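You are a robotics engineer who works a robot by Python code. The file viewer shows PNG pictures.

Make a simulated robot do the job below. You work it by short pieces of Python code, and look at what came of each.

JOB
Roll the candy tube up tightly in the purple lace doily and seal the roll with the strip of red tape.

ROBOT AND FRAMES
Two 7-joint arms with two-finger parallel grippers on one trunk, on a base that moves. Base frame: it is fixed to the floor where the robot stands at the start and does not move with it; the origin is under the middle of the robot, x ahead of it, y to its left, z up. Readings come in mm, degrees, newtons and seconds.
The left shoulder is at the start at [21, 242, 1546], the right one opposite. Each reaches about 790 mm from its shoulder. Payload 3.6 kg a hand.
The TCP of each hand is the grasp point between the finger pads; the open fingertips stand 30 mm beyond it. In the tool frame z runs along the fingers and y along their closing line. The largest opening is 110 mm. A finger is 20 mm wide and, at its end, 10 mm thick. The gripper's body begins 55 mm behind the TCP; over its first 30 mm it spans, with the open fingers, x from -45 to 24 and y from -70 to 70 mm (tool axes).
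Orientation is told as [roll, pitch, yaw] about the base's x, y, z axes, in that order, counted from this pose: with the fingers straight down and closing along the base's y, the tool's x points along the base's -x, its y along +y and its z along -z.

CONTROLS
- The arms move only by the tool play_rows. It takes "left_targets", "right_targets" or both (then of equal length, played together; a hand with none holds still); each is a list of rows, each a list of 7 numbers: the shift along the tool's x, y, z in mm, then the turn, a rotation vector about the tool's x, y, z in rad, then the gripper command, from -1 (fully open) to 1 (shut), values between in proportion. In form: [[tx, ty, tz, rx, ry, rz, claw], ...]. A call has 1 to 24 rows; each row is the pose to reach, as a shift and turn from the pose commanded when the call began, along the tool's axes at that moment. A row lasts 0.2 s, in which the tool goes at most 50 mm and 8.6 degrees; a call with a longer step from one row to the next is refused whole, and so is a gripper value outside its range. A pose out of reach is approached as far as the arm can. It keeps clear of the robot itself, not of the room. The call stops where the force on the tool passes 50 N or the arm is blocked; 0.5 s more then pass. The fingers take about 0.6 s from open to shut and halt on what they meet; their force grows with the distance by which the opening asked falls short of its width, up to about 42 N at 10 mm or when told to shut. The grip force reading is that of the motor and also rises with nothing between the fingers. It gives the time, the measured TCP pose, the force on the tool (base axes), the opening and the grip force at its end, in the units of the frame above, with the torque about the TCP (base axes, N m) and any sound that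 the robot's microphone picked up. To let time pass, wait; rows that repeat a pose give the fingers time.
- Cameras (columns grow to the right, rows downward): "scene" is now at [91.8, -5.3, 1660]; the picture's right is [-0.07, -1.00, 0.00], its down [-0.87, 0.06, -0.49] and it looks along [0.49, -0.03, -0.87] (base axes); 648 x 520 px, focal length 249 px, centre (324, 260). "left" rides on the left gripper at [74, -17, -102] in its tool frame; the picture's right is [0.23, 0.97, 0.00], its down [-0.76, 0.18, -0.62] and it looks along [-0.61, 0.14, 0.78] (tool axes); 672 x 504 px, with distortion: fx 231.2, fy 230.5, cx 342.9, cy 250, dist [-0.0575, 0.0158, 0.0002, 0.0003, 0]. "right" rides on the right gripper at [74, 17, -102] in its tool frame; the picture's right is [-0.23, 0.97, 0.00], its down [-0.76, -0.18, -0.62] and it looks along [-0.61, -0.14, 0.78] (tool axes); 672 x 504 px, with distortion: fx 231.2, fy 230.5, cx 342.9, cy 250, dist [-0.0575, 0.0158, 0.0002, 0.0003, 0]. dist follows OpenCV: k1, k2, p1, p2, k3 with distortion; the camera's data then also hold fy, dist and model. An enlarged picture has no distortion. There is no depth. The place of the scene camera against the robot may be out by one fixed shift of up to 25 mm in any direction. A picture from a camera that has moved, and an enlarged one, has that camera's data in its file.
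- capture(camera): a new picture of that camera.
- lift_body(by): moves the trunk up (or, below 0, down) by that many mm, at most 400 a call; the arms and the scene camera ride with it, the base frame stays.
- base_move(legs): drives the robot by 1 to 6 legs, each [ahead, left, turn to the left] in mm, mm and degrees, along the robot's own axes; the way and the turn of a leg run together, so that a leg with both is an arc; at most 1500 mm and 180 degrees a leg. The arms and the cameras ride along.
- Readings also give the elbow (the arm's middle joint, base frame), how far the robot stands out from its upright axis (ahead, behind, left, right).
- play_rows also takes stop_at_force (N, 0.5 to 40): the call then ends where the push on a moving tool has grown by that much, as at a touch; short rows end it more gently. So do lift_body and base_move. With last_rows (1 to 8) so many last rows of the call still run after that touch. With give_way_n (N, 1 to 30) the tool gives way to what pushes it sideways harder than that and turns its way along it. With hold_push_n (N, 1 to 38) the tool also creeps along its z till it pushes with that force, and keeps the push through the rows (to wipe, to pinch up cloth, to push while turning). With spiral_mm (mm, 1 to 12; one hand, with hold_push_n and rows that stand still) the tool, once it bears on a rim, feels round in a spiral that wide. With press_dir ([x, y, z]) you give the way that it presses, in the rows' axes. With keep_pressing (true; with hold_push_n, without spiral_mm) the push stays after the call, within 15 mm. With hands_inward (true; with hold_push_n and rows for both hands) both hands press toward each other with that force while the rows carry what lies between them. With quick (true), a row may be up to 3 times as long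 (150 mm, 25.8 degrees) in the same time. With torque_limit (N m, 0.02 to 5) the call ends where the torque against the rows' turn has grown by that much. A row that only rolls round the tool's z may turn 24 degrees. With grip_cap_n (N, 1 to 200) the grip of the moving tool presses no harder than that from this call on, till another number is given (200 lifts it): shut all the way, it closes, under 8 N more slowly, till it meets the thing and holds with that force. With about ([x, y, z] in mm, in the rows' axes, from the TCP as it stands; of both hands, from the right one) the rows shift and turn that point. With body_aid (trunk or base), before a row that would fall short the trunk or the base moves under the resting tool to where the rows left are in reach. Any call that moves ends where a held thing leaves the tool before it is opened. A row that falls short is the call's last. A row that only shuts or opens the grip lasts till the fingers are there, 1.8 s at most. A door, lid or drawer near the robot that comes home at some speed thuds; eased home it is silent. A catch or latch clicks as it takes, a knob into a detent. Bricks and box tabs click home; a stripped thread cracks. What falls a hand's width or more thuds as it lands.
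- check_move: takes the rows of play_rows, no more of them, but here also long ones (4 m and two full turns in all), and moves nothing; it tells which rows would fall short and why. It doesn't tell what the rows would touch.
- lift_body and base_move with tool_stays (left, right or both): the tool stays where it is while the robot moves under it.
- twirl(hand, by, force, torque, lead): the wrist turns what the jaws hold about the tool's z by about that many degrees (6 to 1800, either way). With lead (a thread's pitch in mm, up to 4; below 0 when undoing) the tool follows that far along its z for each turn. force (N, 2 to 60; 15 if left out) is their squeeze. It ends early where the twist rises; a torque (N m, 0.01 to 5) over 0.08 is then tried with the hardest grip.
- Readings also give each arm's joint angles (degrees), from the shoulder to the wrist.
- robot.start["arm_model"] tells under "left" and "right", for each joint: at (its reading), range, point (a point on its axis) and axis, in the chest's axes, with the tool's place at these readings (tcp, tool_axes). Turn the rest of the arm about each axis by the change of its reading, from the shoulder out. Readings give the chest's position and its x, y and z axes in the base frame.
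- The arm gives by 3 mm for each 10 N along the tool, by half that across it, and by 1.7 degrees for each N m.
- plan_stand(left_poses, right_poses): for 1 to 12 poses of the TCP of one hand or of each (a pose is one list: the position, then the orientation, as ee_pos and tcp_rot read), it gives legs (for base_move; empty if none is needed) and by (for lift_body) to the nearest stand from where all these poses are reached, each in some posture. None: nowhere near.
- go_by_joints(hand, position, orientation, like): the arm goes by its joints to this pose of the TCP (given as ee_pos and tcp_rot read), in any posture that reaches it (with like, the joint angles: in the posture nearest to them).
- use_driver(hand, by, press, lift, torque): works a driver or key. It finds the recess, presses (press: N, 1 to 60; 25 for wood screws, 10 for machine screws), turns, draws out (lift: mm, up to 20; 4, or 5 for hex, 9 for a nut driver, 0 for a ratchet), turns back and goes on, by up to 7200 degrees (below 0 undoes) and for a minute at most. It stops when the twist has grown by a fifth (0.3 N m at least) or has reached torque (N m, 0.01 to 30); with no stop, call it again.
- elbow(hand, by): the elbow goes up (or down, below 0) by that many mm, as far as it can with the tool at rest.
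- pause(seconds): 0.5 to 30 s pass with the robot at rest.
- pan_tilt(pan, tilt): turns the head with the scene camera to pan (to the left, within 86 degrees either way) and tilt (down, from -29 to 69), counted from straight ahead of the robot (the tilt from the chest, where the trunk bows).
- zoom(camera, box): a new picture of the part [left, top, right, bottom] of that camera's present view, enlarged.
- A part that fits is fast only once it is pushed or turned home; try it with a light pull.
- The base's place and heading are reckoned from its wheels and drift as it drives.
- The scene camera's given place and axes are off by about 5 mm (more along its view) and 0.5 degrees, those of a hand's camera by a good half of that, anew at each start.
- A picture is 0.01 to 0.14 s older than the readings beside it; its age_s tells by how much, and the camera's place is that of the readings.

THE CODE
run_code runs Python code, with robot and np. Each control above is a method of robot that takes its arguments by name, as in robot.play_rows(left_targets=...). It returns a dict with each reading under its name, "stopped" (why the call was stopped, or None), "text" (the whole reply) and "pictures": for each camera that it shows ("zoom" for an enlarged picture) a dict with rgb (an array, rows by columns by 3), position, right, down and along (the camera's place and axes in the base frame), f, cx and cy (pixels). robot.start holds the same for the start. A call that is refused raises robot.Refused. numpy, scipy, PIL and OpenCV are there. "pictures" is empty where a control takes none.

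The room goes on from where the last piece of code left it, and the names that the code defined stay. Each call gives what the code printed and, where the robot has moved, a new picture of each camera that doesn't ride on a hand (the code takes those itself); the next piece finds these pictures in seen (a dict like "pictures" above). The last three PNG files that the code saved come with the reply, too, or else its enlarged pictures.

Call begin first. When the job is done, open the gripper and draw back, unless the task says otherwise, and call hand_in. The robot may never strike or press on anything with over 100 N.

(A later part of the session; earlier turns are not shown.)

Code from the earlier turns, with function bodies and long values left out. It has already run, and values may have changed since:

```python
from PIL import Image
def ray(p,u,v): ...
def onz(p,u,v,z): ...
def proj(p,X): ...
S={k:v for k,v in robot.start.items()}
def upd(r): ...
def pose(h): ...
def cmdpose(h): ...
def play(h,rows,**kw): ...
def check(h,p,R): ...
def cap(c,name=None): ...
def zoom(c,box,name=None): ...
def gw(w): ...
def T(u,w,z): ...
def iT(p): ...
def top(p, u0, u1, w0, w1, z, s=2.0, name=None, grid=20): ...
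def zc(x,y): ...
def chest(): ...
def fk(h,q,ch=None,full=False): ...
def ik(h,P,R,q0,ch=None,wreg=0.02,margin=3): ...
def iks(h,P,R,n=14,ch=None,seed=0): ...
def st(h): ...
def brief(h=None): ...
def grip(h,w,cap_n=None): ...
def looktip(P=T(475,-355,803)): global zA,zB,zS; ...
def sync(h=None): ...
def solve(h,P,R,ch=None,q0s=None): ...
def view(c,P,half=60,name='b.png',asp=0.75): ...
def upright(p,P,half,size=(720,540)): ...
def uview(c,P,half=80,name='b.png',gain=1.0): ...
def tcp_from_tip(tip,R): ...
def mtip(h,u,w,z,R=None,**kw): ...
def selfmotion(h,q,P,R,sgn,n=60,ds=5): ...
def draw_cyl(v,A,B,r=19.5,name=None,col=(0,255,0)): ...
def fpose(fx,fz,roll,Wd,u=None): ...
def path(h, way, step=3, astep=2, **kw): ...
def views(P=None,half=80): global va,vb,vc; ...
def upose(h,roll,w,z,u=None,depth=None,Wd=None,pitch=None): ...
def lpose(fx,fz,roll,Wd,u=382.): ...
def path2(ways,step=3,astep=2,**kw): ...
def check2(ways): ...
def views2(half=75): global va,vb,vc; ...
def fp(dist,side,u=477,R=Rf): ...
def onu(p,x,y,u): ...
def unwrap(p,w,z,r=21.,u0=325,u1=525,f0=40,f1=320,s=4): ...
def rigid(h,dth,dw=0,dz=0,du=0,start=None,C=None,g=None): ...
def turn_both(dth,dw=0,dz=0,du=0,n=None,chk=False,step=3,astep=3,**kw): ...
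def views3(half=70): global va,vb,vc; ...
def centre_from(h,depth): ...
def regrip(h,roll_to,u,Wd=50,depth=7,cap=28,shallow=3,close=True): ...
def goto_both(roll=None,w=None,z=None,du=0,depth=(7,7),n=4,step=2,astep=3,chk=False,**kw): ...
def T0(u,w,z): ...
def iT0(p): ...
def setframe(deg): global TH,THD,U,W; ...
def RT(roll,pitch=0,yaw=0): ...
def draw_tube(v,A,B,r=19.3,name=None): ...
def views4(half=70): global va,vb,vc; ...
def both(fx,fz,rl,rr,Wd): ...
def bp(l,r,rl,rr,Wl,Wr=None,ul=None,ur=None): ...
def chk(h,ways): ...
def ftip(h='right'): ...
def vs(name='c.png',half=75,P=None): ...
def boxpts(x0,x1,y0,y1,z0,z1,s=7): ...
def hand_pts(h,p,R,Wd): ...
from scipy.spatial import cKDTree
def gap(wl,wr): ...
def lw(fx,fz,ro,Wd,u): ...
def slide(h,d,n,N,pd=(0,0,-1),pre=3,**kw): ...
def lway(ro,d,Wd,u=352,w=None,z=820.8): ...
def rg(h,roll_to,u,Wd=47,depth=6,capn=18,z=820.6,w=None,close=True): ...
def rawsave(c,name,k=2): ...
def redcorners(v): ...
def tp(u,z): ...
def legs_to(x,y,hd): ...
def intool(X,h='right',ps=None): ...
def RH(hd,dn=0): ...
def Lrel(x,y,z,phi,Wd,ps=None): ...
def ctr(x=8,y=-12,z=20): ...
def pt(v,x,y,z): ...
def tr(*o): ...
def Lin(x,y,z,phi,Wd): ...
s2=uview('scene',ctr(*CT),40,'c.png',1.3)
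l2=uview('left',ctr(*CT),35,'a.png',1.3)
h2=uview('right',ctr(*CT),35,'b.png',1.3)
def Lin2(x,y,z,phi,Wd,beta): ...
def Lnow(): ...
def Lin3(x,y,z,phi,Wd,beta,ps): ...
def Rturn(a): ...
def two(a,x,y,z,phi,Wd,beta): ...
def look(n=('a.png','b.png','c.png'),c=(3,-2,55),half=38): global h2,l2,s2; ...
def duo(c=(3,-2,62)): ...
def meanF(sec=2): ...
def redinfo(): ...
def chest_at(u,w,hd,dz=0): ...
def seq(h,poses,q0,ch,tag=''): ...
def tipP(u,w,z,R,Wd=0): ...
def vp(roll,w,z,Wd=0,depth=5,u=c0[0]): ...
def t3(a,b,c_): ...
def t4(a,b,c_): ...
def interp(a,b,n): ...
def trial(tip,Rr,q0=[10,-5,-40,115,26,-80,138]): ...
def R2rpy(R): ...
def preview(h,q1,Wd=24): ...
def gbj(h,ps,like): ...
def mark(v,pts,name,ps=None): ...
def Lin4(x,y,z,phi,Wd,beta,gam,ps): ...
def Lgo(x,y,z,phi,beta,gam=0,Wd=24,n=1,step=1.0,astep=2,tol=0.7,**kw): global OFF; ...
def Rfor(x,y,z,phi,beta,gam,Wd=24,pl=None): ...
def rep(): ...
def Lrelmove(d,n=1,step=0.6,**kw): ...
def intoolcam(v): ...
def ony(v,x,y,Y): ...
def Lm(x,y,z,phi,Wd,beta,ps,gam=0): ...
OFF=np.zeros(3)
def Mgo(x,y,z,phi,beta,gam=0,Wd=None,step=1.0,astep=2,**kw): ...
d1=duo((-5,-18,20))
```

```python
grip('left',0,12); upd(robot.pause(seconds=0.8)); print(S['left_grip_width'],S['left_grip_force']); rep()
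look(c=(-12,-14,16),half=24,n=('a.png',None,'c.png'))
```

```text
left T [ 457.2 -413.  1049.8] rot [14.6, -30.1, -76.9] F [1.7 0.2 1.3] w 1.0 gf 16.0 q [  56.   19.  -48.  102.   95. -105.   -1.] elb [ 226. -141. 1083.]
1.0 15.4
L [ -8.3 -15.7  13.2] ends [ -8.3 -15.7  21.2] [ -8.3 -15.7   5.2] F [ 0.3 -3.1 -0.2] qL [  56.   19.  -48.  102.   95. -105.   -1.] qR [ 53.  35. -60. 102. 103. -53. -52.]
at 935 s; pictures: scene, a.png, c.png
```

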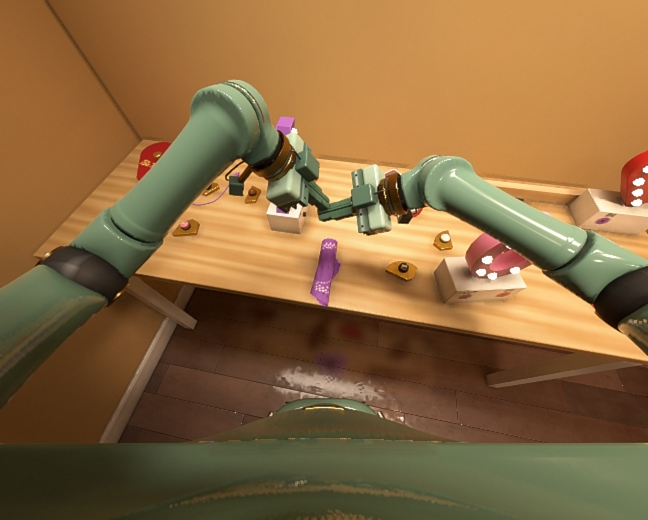

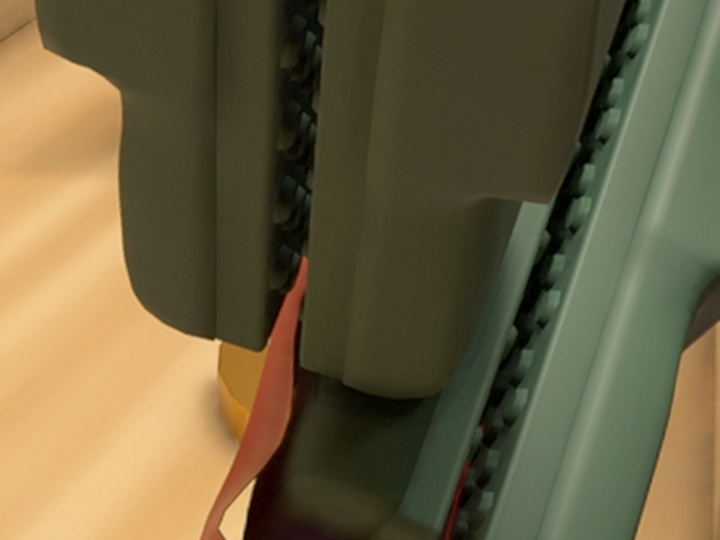

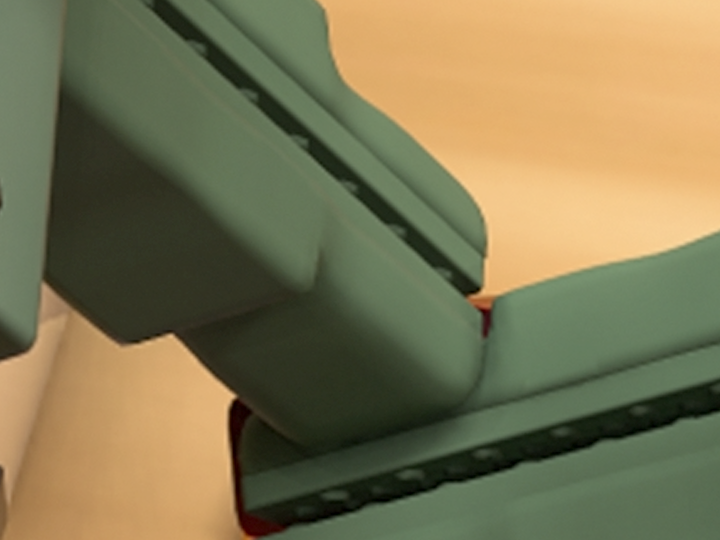

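```python
sync('left')
Mgo(-9,-20,13.5,10,12,step=0.8)
d1=duo((-5,-18,20))
Mgo(-9,-25.5,17.5,35,8,step=0.8); print(S['left_grip_width'])
Image.fromarray(d1).save('a.png')
look(c=(-5,-18,22),half=28,n=('b.png','c.png',None))
```

```text
L [ -8.7 -18.8  10.5] ends [ -8.7 -17.5  18.4] [ -8.7 -20.1   2.6] F [0.3 0.4 0.2] qL [  54.   20.  -46.  104.   92. -102.    6.] qR [ 53.  35. -60. 102. 103. -53. -52.]
L [ -8.7 -24.8  14. ] ends [ -8.8 -20.2  20.6] [ -8.6 -29.4   7.4] F [-0.   0.   0.2] qL [ 50.  21. -44. 108.  85. -96.  28.] qR [ 53.  36. -60. 102. 103. -53. -52.]
1.2
at 941 s; pictures: scene, a.png, b.png, c.png
```

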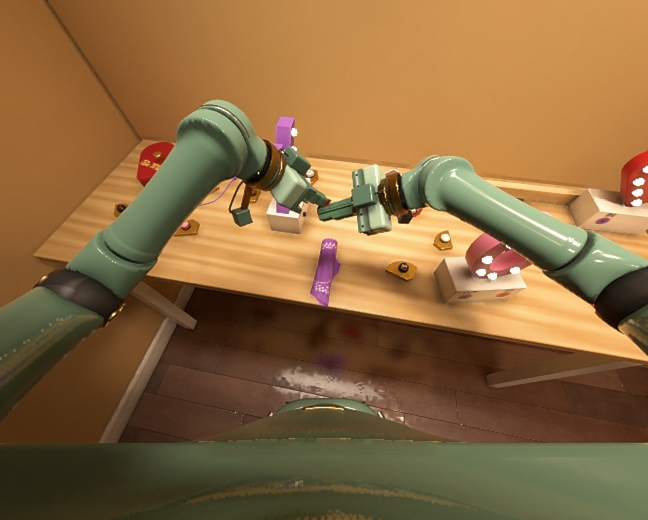

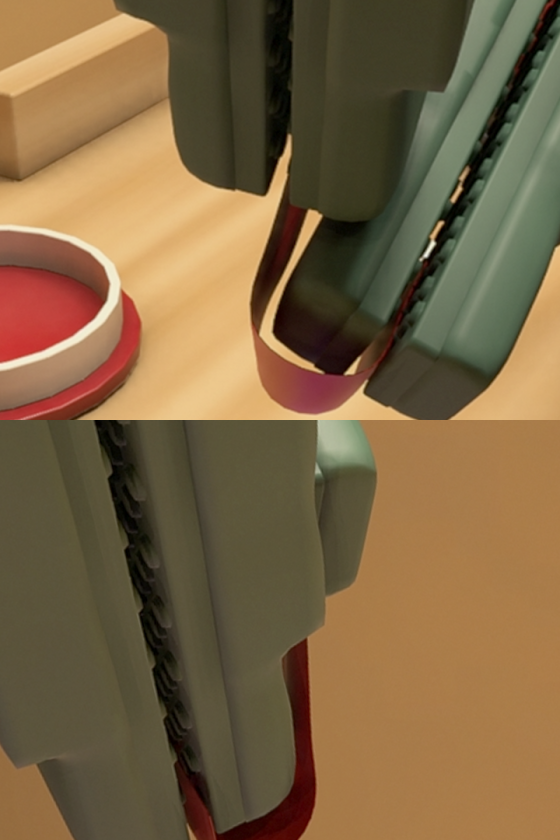

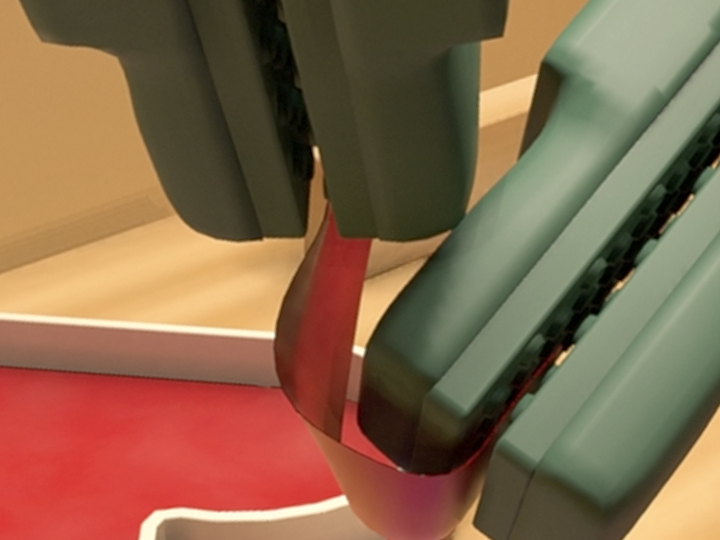

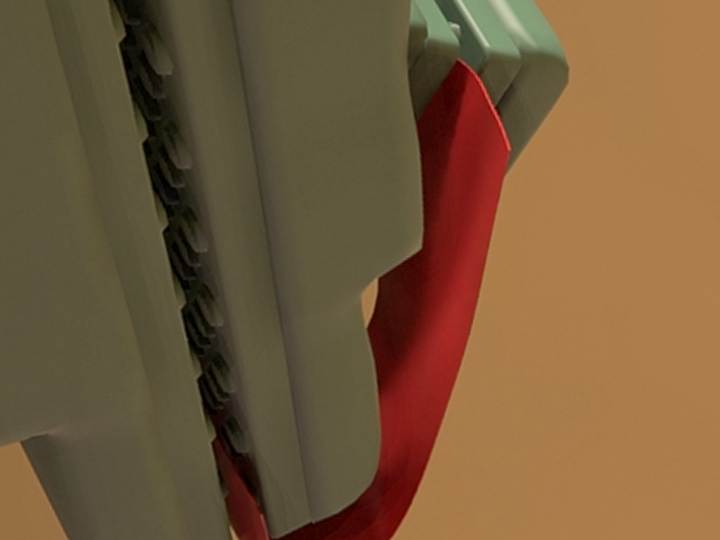

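```python
Mgo(-9,-30.5,26,65,4,step=1)
Mgo(-9,-32,38,95,0,step=1)
d1=duo((-3,-18,35))
Mgo(-9,-28,51,122,0,step=1); print(S['left_grip_width'])
Image.fromarray(d1).save('a.png')
look(c=(-3,-14,42),half=30,n=('b.png','c.png',None))
```

```text
L [-10.2 -29.2  22.1] ends [-10.2 -22.   25.5] [-10.2 -36.4  18.7] F [ 0.1 -0.3  0.2] qL [ 46.  21. -41. 111.  78. -96.  58.] qR [ 53.  36. -60. 102. 103. -53. -52.]
L [ -7.4 -32.2  35.3] ends [ -7.4 -24.2  34.7] [ -7.4 -40.2  35.9] F [-0.3 -0.   0. ] qL [  44.   19.  -40.  112.   75. -102.   90.] qR [ 53.  36. -60. 102. 103. -53. -52.]
L [ -6.5 -28.1  48.8] ends [ -6.5 -21.3  44.6] [ -6.5 -34.9  53. ] F [ 0.3  0.5 -0.2] qL [  41.   18.  -36.  112.   74. -103.  114.] qR [ 53.  36. -60. 102. 103. -53. -52.]
1.2
at 952 s; pictures: scene, a.png, b.png, c.png
```

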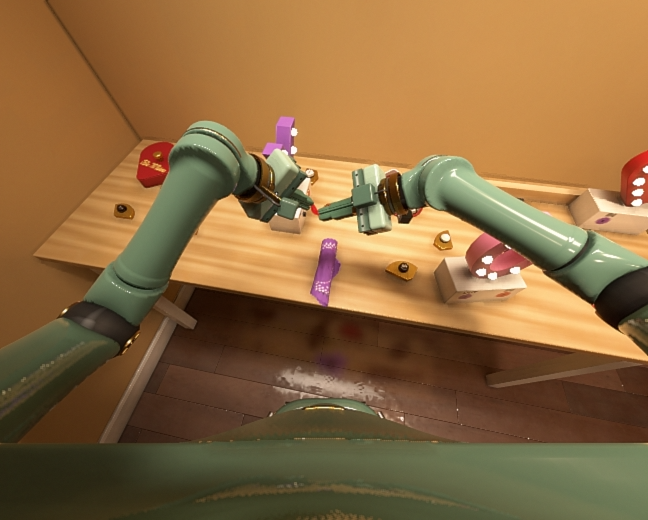

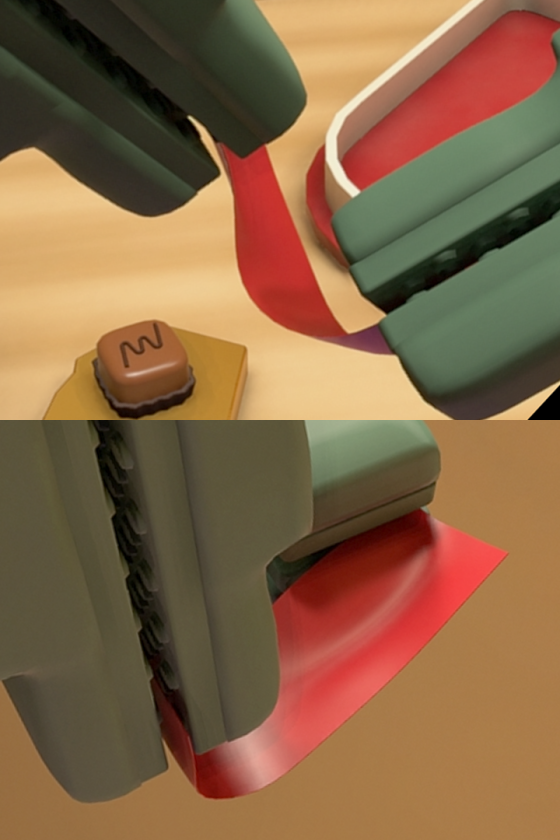

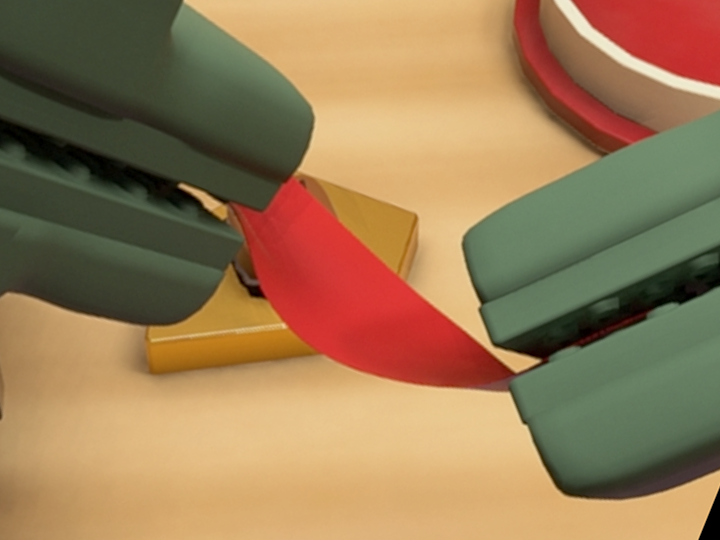

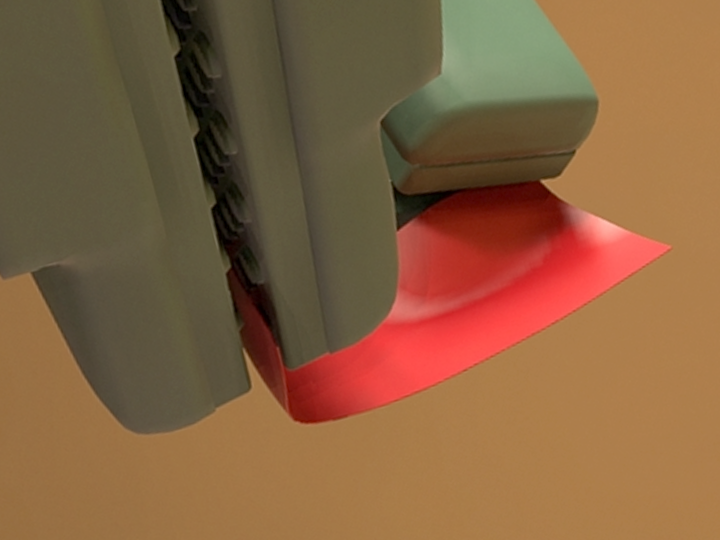

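```python
OFF[:]=(-1.5,0,1.5)
Mgo(-9,-19,61,147,0,step=1)
Mgo(-9,-8,66,168,0,step=1); print(S['left_grip_width'])
look(c=(-3,-5,52),half=32,n=('a.png','b.png','c.png'))
```

```text
L [-11.1 -16.8  61.3] ends [-11.1 -12.4  54.6] [-11.1 -21.2  68. ] F [ 1.   1.6 -2.1] qL [  37.   18.  -33.  114.   74. -104.  137.] qR [ 53.  35. -60. 102. 103. -53. -52.]
L [-11.8  -7.4  64.4] ends [-11.8  -5.7  56.6] [-11.8  -9.1  72.2] F [ 1.1  0.6 -2.2] qL [  33.   16.  -30.  116.   72. -107.  156.] qR [ 53.  35. -60. 102. 103. -53. -52.]
1.2
at 960 s; pictures: scene, a.png, b.png, c.png
```

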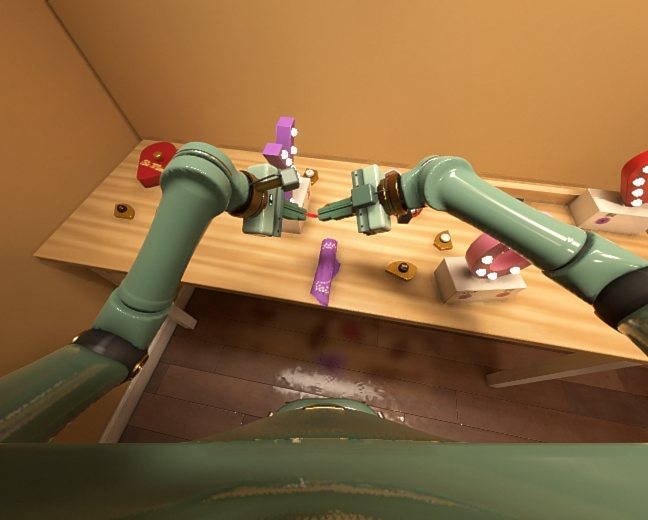

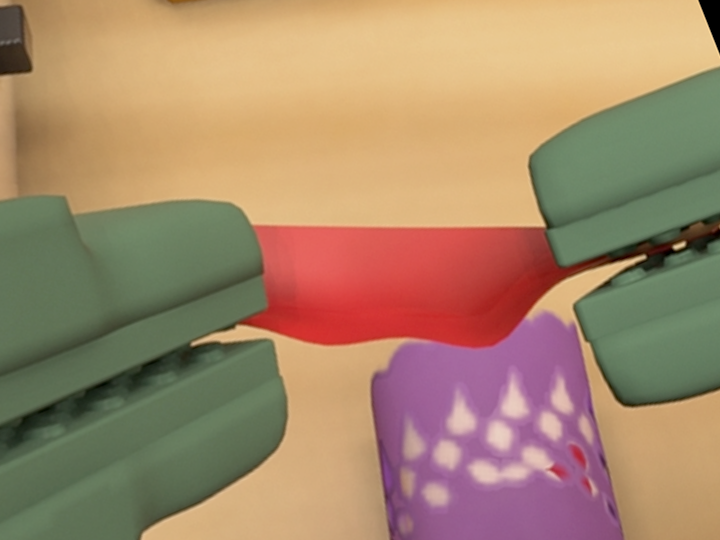

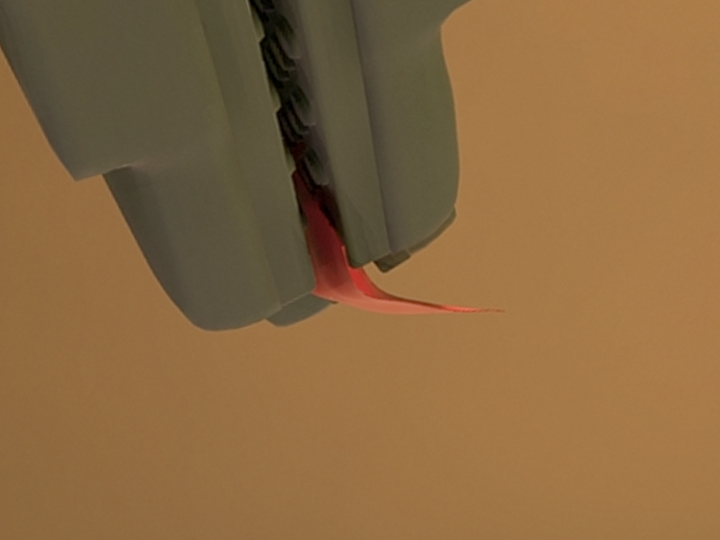

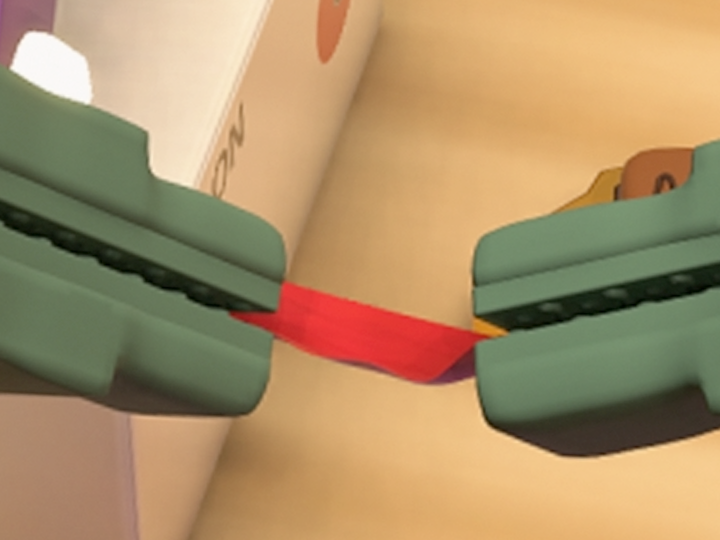

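```python
OFF[:]=(0,0,0)
Mgo(-6,-4,65.5,175,0,step=1); print(S['left_grip_width'],S['right_grip_width'])
look(c=(-1,-3,52),half=32,n=('a.png','b.png','c.png'))
```

```text
L [-4.8 -6.5 63.8] ends [-4.8 -5.8 55.8] [-4.8 -7.2 71.8] F [-0.6  0.1  0.1] qL [  32.   14.  -30.  116.   71. -107.  163.] qR [ 53.  36. -60. 102. 103. -53. -52.]
1.2 1.5
at 962 s; pictures: scene, a.png, b.png, c.png
```

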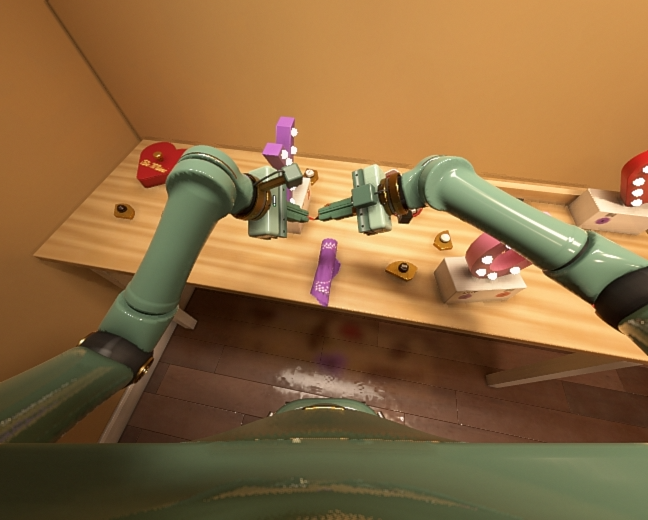

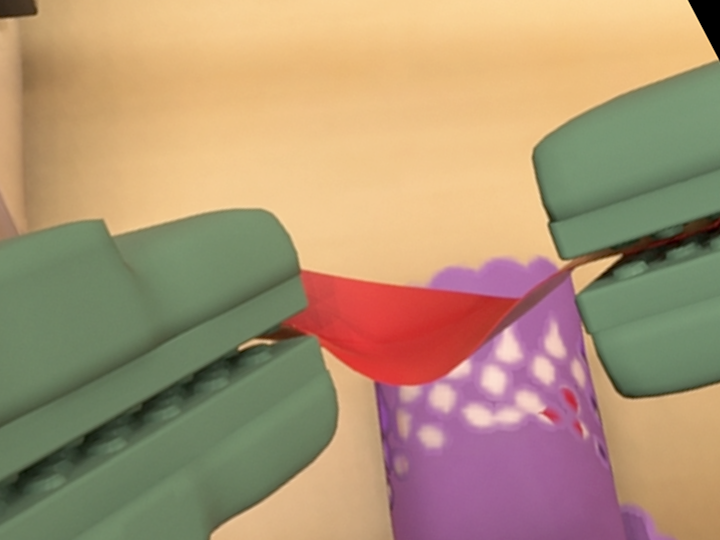

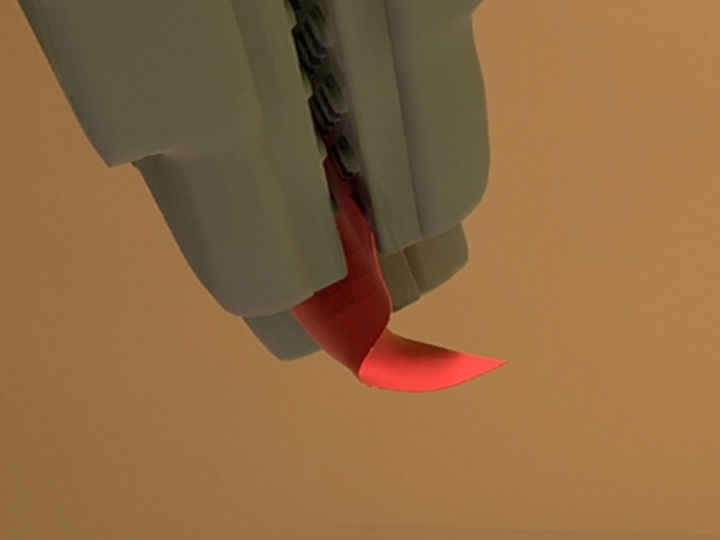

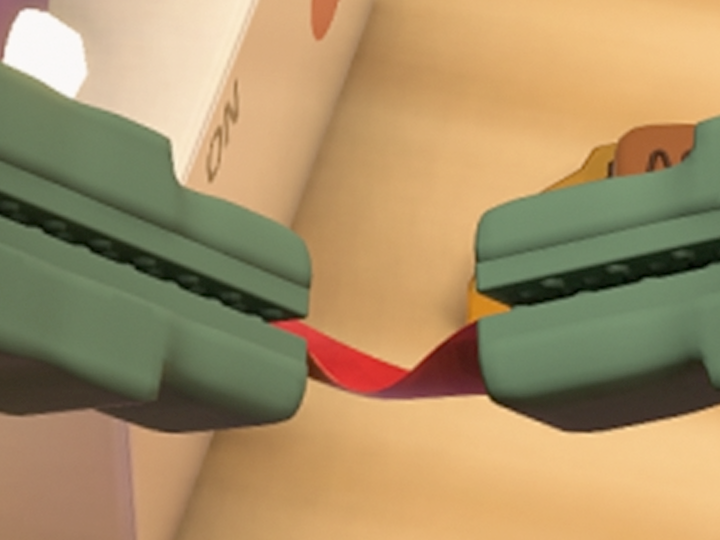

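```python
Mgo(-6.5,-2,69,176,0,step=0.7); print(S['left_grip_width'],S['right_grip_width'])
look(c=(-1,-3,52),half=32,n=('a.png','b.png','c.png'))
```

```text
L [-6.6 -2.8 67.7] ends [-6.6 -2.2 59.7] [-6.6 -3.4 75.7] F [ 0.2  0.  -2.2] qL [  31.   15.  -29.  116.   72. -107.  163.] qR [ 53.  35. -60. 102. 103. -53. -52.]
1.2 1.5
at 964 s; pictures: scene, a.png, b.png, c.png
```

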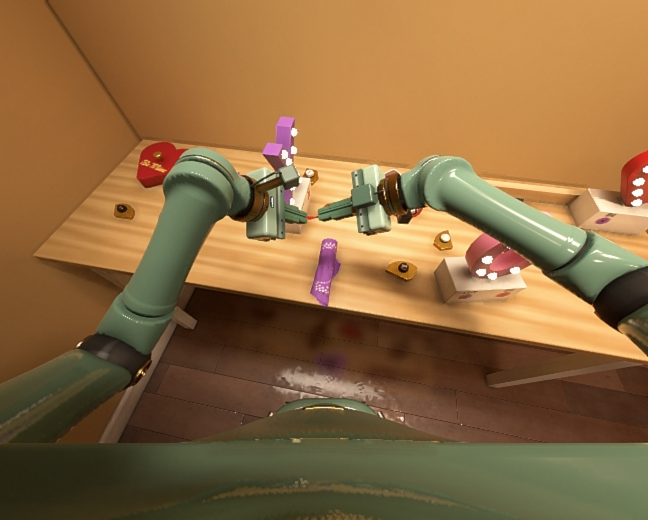

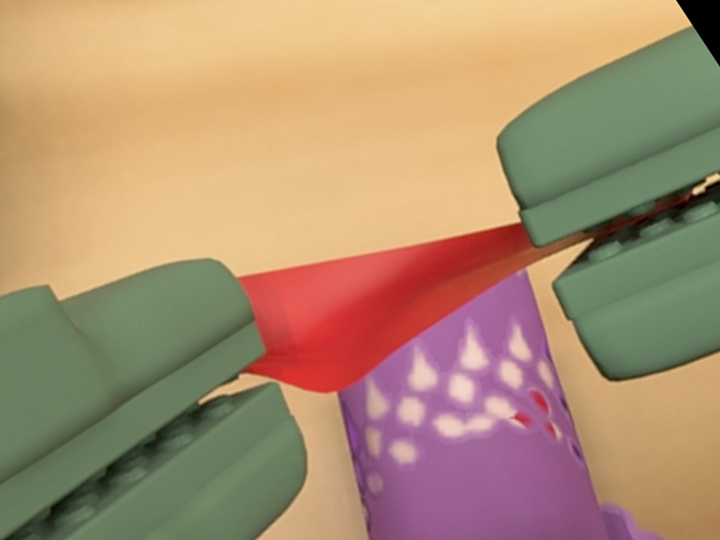

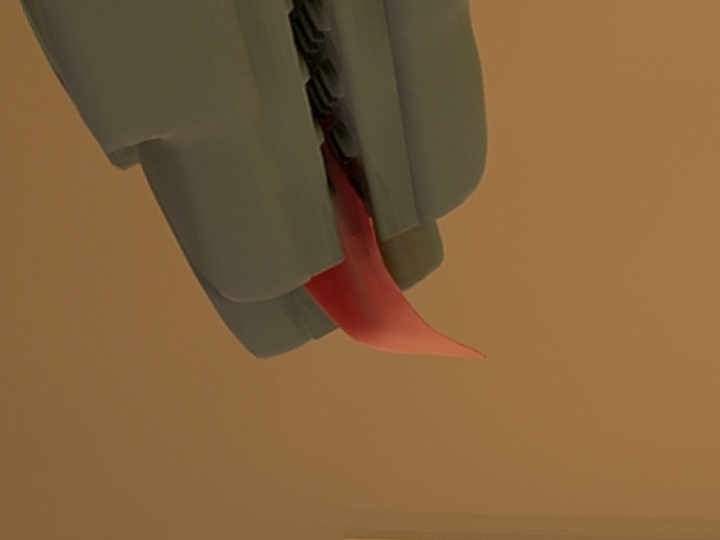

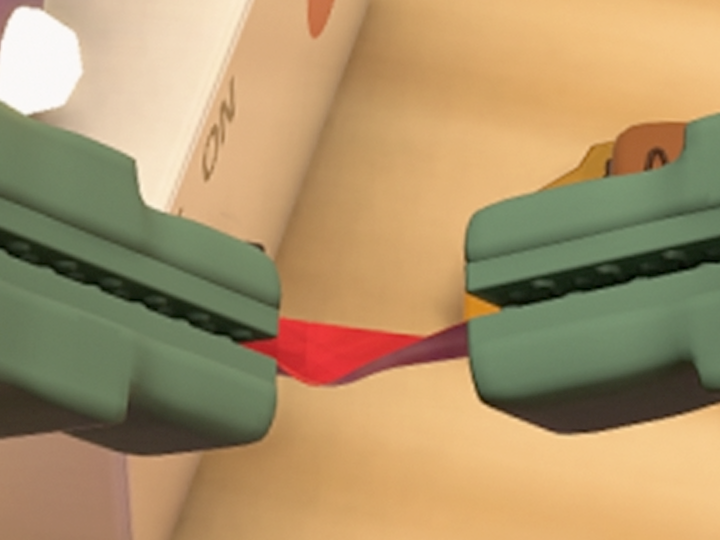

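```python
def along(vr,px,vl,line,rng=(100,260)):
    o,d=ray(vr,*px); ts=np.linspace(*rng,1601); X=o+ts[:,None]*d; q=proj(vl,X)
    a,b=np.array(line[0],float),np.array(line[1],float); n=np.array([-(b-a)[1],(b-a)[0]]); n/=np.linalg.norm(n)
    i=np.argmin(abs((q-a)@n)); return X[i],q[i].round()
X,q=along(h2,(485,357),l2,((240,277),(520,225))); print(intool(X),intool(X,'left'),q)
X,q=along(h2,(485,357),s2,((280,318),(420,335))); print(intool(X),intool(X,'left'),q)
o,d=ray(h2,485,357); p,R=pose('right')
for z in (66,70,74,78):
    t=(z-(R.T@(o-p))[2])/(R.T@d)[2]; print(intool(o+t*d),proj(l2,o+t*d).round(),proj(s2,o+t*d).round())
pl,Rl=pose('left')
for c_ in [(10,0,30),(-10,0,30),(10,-10,30),(-10,-10,30),(10,10,30),(0,0,43)]:
    X=pl+Rl@np.array(c_,float); print(c_,intool(X),proj(l2,X).round(),proj(h2,X).round(),proj(s2,X).round())
```

```text
[ -8.4 -16.7 102.1] [-35.4 -11.8  28.1] [-169.  353.]
[-22.2 -22.  136.6] [-70.1 -14.5  14.2] [-311.  208.]
[  6.1 -11.   66. ] [[224. 233.]] [[293. 242.]]
[  4.5 -11.7  70. ] [[181. 246.]] [[257. 240.]]
[  2.9 -12.3  74. ] [[137. 259.]] [[222. 238.]]
[  1.3 -12.9  78. ] [[ 94. 273.]] [[187. 236.]]
(10, 0, 30) [-6.6 -1.4 57.8] [[291. 325.]] [[325. 257.]] [[293. 281.]]
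(-10, 0, 30) [-6.5 -2.9 77.7] [[103. 388.]] [[363. 337.]] [[153. 299.]]
(10, -10, 30) [ -6.6 -11.4  57. ] [[249. 218.]] [[420. 207.]] [[296. 198.]]
(-10, -10, 30) [ -6.5 -12.9  77. ] [[ 62. 287.]] [[449. 291.]] [[157. 218.]]
(10, 10, 30) [-6.6  8.6 58.5] [[332. 430.]] [[229. 307.]] [[289. 364.]]
(0, 0, 43) [ 6.4 -2.2 67.7] [[251. 322.]] [[404. 408.]] [[284. 315.]]
at 964 s; pictures: none, as the robot has not moved
```

```python
ch=chest()
def pair(u,w,z,roll,psi,x,y,zz,phi,beta,Wd=0):
    ps=tipP(u,w,z,RT(roll,0,psi)); return (Lm(x,y,zz,phi,Wd,beta,ps[:2]),ps)
PP=[pair(455,-420,1005,60,120,-3.5,-2,67,172,0),
    pair(455,-430,985,60,100,-3.5,-2,67,172,5),
    pair(455,-440,960,60,75,-3.5,-2,67,174,20),
    pair(458,-450,935,60,50,-3.5,-1,67,176,42),
    pair(460,-460,915,58,25,-3.5,1,67,180,66),
    pair(462,-468,895,55,0,-3.5,6,66.5,188,90),
    pair(462,-470,870,52,0,-3.5,18,62.5,200,90),
    pair(462,-470,839,50,0,-3.5,27,56,205,90)]
seq('left',[p[0] for p in PP],S['left_joint angles'],ch,'L'); seq('right',[p[1] for p in PP],S['right_joint angles'],ch,'R')
print([gap(*p) for p in PP])
for l_,r_ in PP:
    hp=np.array([iT(x) for x in hand_pts('left',l_[0],l_[1],2)[::3]]); m=(hp[:,1]>-360)&(hp[:,2]<1060)
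    hr=np.array([iT(x) for x in hand_pts('right',r_[0],r_[1],2)[::3]]); i=hr[:,2].argmin()
    a=hand_pts('left',l_[0],l_[1],2); b=hand_pts('right',r_[0],r_[1],2); a=a[(a-l_[0])@l_[1][:,2]<-56]; b=b[(b-r_[0])@r_[1][:,2]<-56]
    print('Ltip',iT(l_[0]+30*l_[1][:,2]).round(),'zL',iT(l_[1][:,2]).round(2),'umax near lamp',hp[m,0].max().round() if m.any() else None,'R low',hr[i].round(),'bodies',cKDTree(a).query(b)[0].min().round())
```

```text
L
  [31, 15, -30, 116, 71, -106, 159] e0 m13@7 elb[137, -168, 995] wr[345, -291, 1155]
  [39, 14, -32, 103, 88, -113, 160] e0 m12@7 elb[173, -168, 1018] wr[400, -288, 1153]
  [43, 11, -33, 91, 96, -116, 158] e0 m14@7 elb[191, -181, 1028] wr[439, -290, 1130]
  [43, 9, -34, 84, 94, -114, 156] e0 m16@7 elb[194, -195, 1026] wr[454, -298, 1103]
  [42, 7, -35, 80, 91, -112, 156] e0 m16@7 elb[195, -207, 1024] wr[459, -311, 1084]
  [44, 4, -37, 75, 87, -112, 156] e0 m16@7 elb[204, -221, 1028] wr[465, -335, 1075]
  [46, 2, -42, 73, 81, -115, 161] e0 m11@7 elb[212, -232, 1034] wr[465, -365, 1073]
  [46, 1, -44, 70, 77, -112, 159] e0 m13@7 elb[211, -239, 1033] wr[465, -376, 1055]
R
  [53, 35, -60, 102, 103, -53, -52] e0 m42@4 elb[310, -860, 1088] wr[455, -610, 1115]
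  [52, 37, -61, 101, 105, -50, -37] e0 m43@4 elb[305, -868, 1085] wr[455, -620, 1095]
  [51, 38, -64, 99, 107, -47, -19] e0 m45@4 elb[299, -874, 1083] wr[455, -630, 1070]
  [50, 39, -67, 95, 111, -44, -1] e0 m49@4 elb[296, -878, 1082] wr[458, -641, 1045]
  [52, 40, -71, 93, 113, -42, 20] e0 m51@4 elb[299, -881, 1089] wr[460, -647, 1032]
  [56, 40, -77, 92, 114, -40, 44] e0 m50@5 elb[307, -880, 1098] wr[462, -648, 1021]
  [55, 38, -79, 89, 112, -40, 45] e0 m52@5 elb[308, -872, 1094] wr[462, -643, 1005]
  [54, 36, -80, 84, 111, -40, 42] e0 m53@5 elb[307, -860, 1083] wr[462, -639, 980]
[25.5, 25.5, 25.9, 26.5, 27.0, 25.4, 22.7, 20.1]
Ltip [ 455. -386.  990.] zL [ 0.5  -0.43 -0.75] umax near lamp 454.0 R low [ 472. -594.  990.] bodies 89.0
Ltip [ 456. -396.  970.] zL [ 0.26 -0.49 -0.83] umax near lamp 506.0 R low [ 437. -603.  970.] bodies 92.0
Ltip [ 458. -407.  944.] zL [ 0.09 -0.53 -0.84] umax near lamp 524.0 R low [ 465. -447.  949.] bodies 88.0
Ltip [ 461. -417.  918.] zL [ 0.03 -0.54 -0.84] umax near lamp 530.0 R low [ 462. -458.  921.] bodies 70.0
Ltip [ 463. -427.  897.] zL [ 0.02 -0.53 -0.85] umax near lamp 531.0 R low [ 456. -468.  901.] bodies 59.0
Ltip [ 465. -435.  879.] zL [-0.   -0.45 -0.89] umax near lamp 536.0 R low [ 464. -475.  884.] bodies 52.0
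Ltip [ 466. -433.  864.] zL [-0.   -0.31 -0.95] umax near lamp 536.0 R low [ 464. -478.  860.] bodies 36.0
Ltip [ 466. -433.  843.] zL [-0.   -0.26 -0.97] umax near lamp 536.0 R low [ 464. -478.  829.] bodies 33.0
at 964 s; pictures: none, as the robot has not moved
```

```python
sc=seen['scene']
for px in [(263,154),(278,157),(283,146),(267,143)]: print(px,iT(onz(sc,*px,1045)).round())
for px in [(268,217),(301,221),(307,183)]: print(px,iT(onz(sc,*px,860)).round())
a=uview('right',T(560,-330,950),200,'a.png',1.2); b=uview('scene',T(560,-330,950),200,'b.png',1.0)
```

```text
(263, 154) [ 558. -276. 1045.]
(278, 157) [ 554. -310. 1045.]
(283, 146) [ 592. -311. 1045.]
(267, 143) [ 597. -273. 1045.]
(268, 217) [ 543. -255.  860.]
(301, 221) [ 544. -347.  860.]
(307, 183) [ 693. -332.  860.]
at 964 s; pictures: a.png, b.png
```

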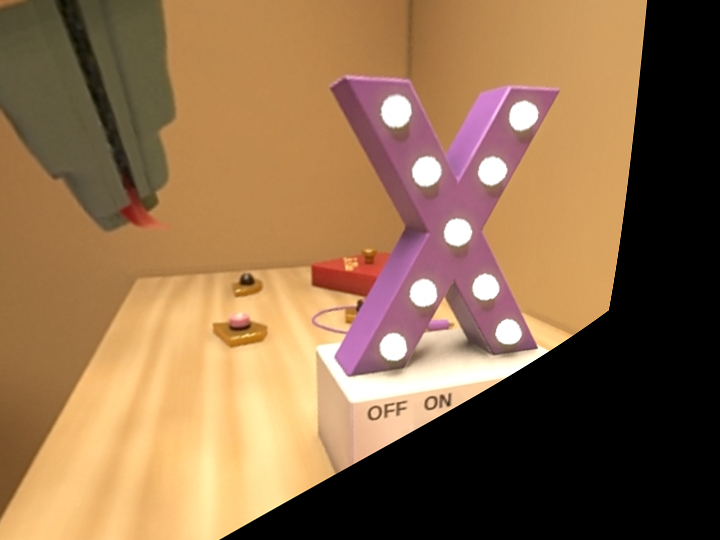

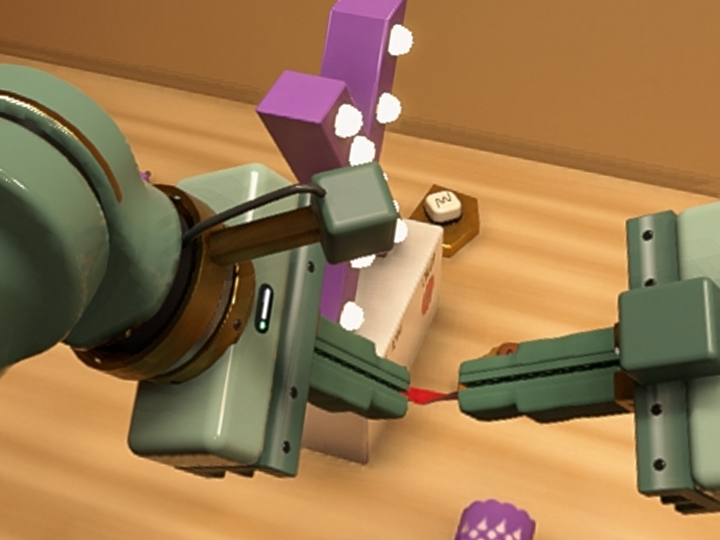

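```python
def pair2(a,b,n):
    return [pair(*(np.array(a,float)+(np.array(b,float)-np.array(a,float))*i/n)) for i in range(1,n+1)]
K=[(455,-420,1005,60,120,-4,-2,66.5,174,0),(450,-432,985,60,100,-3.5,-2,66.5,172,5),(448,-442,960,60,75,-3.5,-2,66.5,174,20),(450,-452,935,60,50,-3.5,-1,66.5,176,42)]
path('left',[pair(*K[0])[0]],step=1); rep()
for a,b in zip(K[:-1],K[1:]):
    r=path2(pair2(a,b,3),step=3,astep=2.5); rep()
    if r['stopped']: break
look(c=(-1,-3,52),half=32,n=('a.png','b.png','c.png'))
```

```text
left T [ 440.1 -374.9 1012.6] rot [-32.9, 27.0, 97.3] F [ 0.3  0.8 -0.2] w 1.2 gf 14.9 q [  32.   15.  -30.  116.   70. -106.  162.] elb [ 138. -170.  991.]
L [-4.9 -2.9 63.9] ends [-4.9 -2.1 55.9] [-4.9 -3.7 71.9] F [-0.3  0.7  0.1] qL [  32.   15.  -30.  116.   70. -106.  162.] qR [ 53.  36. -60. 102. 103. -53. -52.]
left T [ 442.4 -383.9  995.7] rot [-19.5, 28.1, 94.1] F [-1.   0.5  0.2] w 1.2 gf 14.7 q [  39.   14.  -33.  105.   88. -114.  161.] elb [ 167. -169. 1017.]
right T [ 451.4 -457.6  999.1] rot [-16.5, -58.7, 122.0] F [ 0.4  0.2 -0.1] w 1.5 gf 21.9 q [ 51.  38. -61. 102. 104. -50. -36.] elb [ 299. -873. 1084.]
L [-5.3 -0.3 65. ] ends [-5.3  0.8 57.1] [-5.3 -1.4 72.9] F [-0.1  0.3  0. ] qL [  39.   14.  -33.  105.   88. -114.  161.] qR [ 51.  38. -61. 102. 104. -50. -36.]
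left T [ 446.9 -393.6  971.2] rot [-8.6, 31.4, 96.1] F [ 0.7 -0.5  0. ] w 1.2 gf 15.3 q [  42.   12.  -34.   93.   96. -116.  160.] elb [ 187. -178. 1025.]
right T [ 447.7 -469.7  974.4] rot [24.5, -56.3, 74.5] F [ 0.7  0.  -0.8] w 1.5 gf 22.0 q [ 50.  39. -64. 100. 106. -47. -17.] elb [ 293. -876. 1084.]
L [-6.1 -0.8 66.3] ends [-6.1  0.  58.3] [-6.1 -1.6 74.3] F [-0.2  0.3 -0.5] qL [  42.   12.  -34.   93.   96. -116.  160.] qR [ 50.  39. -64. 100. 106. -47. -17.]
left T [ 450.8 -404.7  945.9] rot [-3.9, 32.2, 99.3] F [-0.2  0.4  0.6] w 1.2 gf 15.4 q [  42.   10.  -35.   87.   94. -114.  158.] elb [ 190. -193. 1022.]
right T [ 448.9 -478.   947.4] rot [48.3, -41.1, 43.3] F [ 0.7  0.2 -0.9] w 1.5 gf 22.2 q [ 49.  40. -66.  98. 109. -44.   1.] elb [ 290. -884. 1079.]
L [-6.3  1.3 63.1] ends [-6.3  1.8 55.1] [-6.3  0.8 71.1] F [-0.1 -0.3  0. ] qL [  42.   10.  -35.   87.   94. -114.  158.] qR [ 49.  40. -66.  98. 109. -44.   1.]
at 975 s; pictures: scene, a.png, b.png, c.png
```

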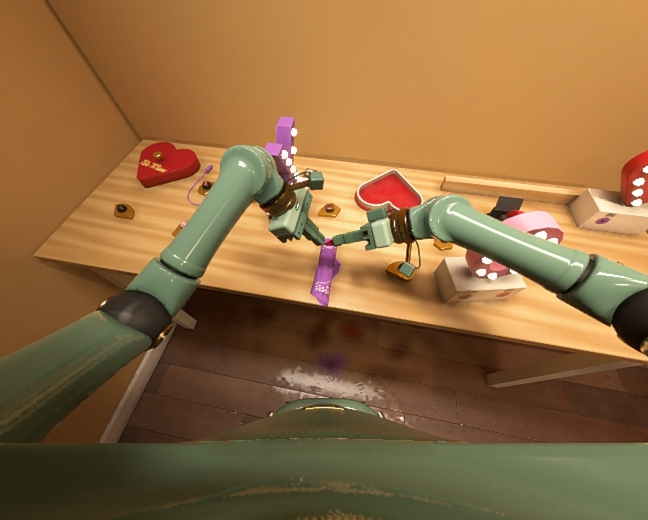

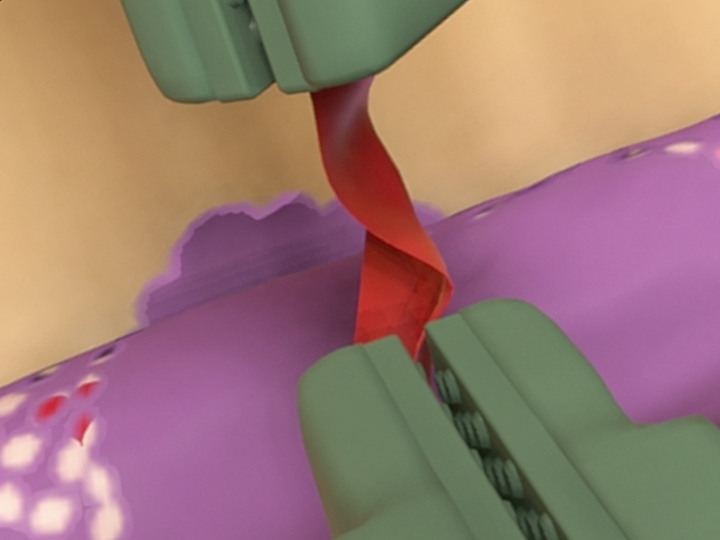

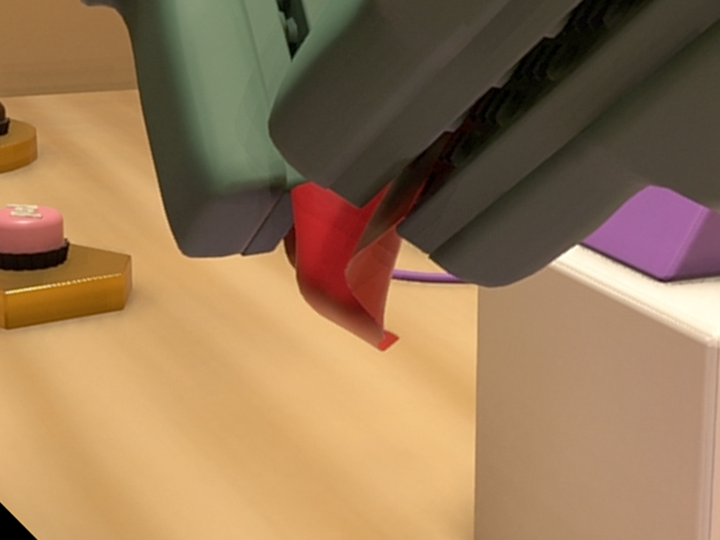

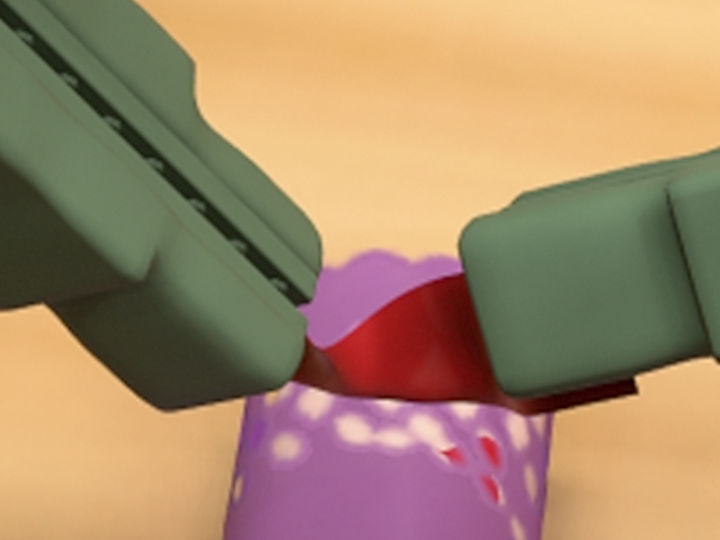

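```python
k=K[-1]
l_,r_=pair(*k[:5],-4.5,-0.5,67.5,176,42)
path('left',[l_],step=0.7); rep()
l2_,_=pair(*k[:5],-4.5,-1.1,67.5,176,42,7)
path('left',[l2_],step=0.7); upd(robot.pause(seconds=1.0)); rep(); print(S['left_grip_width'])
look(c=(-1,-3,52),half=32,n=('a.png','b.png','c.png'))
```

```text
left T [ 452.4 -404.5  945. ] rot [-3.9, 32.2, 99.3] F [-1.1 -0.   0.3] w 1.2 gf 15.5 q [  42.   10.  -35.   86.   94. -114.  158.] elb [ 190. -193. 1022.]
L [-6.7 -0.5 63.5] ends [-6.7 -0.  55.5] [-6.7 -1.  71.5] F [-0.3  0.5 -0.8] qL [  42.   10.  -35.   86.   94. -114.  158.] qR [ 49.  40. -66.  98. 109. -44.   1.]
left T [ 448.2 -403.8  944.9] rot [-3.8, 32.3, 99.4] F [-0.7 -0.   0.3] w 6.3 gf 0.1 q [  41.    9.  -34.   88.   95. -116.  158.] elb [ 184. -193. 1019.]
L [-5.9  0.8 64.3] ends [-5.9  1.3 56.3] [-5.9  0.3 72.3] F [-0.2  0.  -0. ] qL [  41.    9.  -34.   88.   95. -116.  158.] qR [ 49.  40. -66.  98. 109. -44.   1.]
6.3
at 979 s; pictures: scene, a.png, b.png, c.png
```

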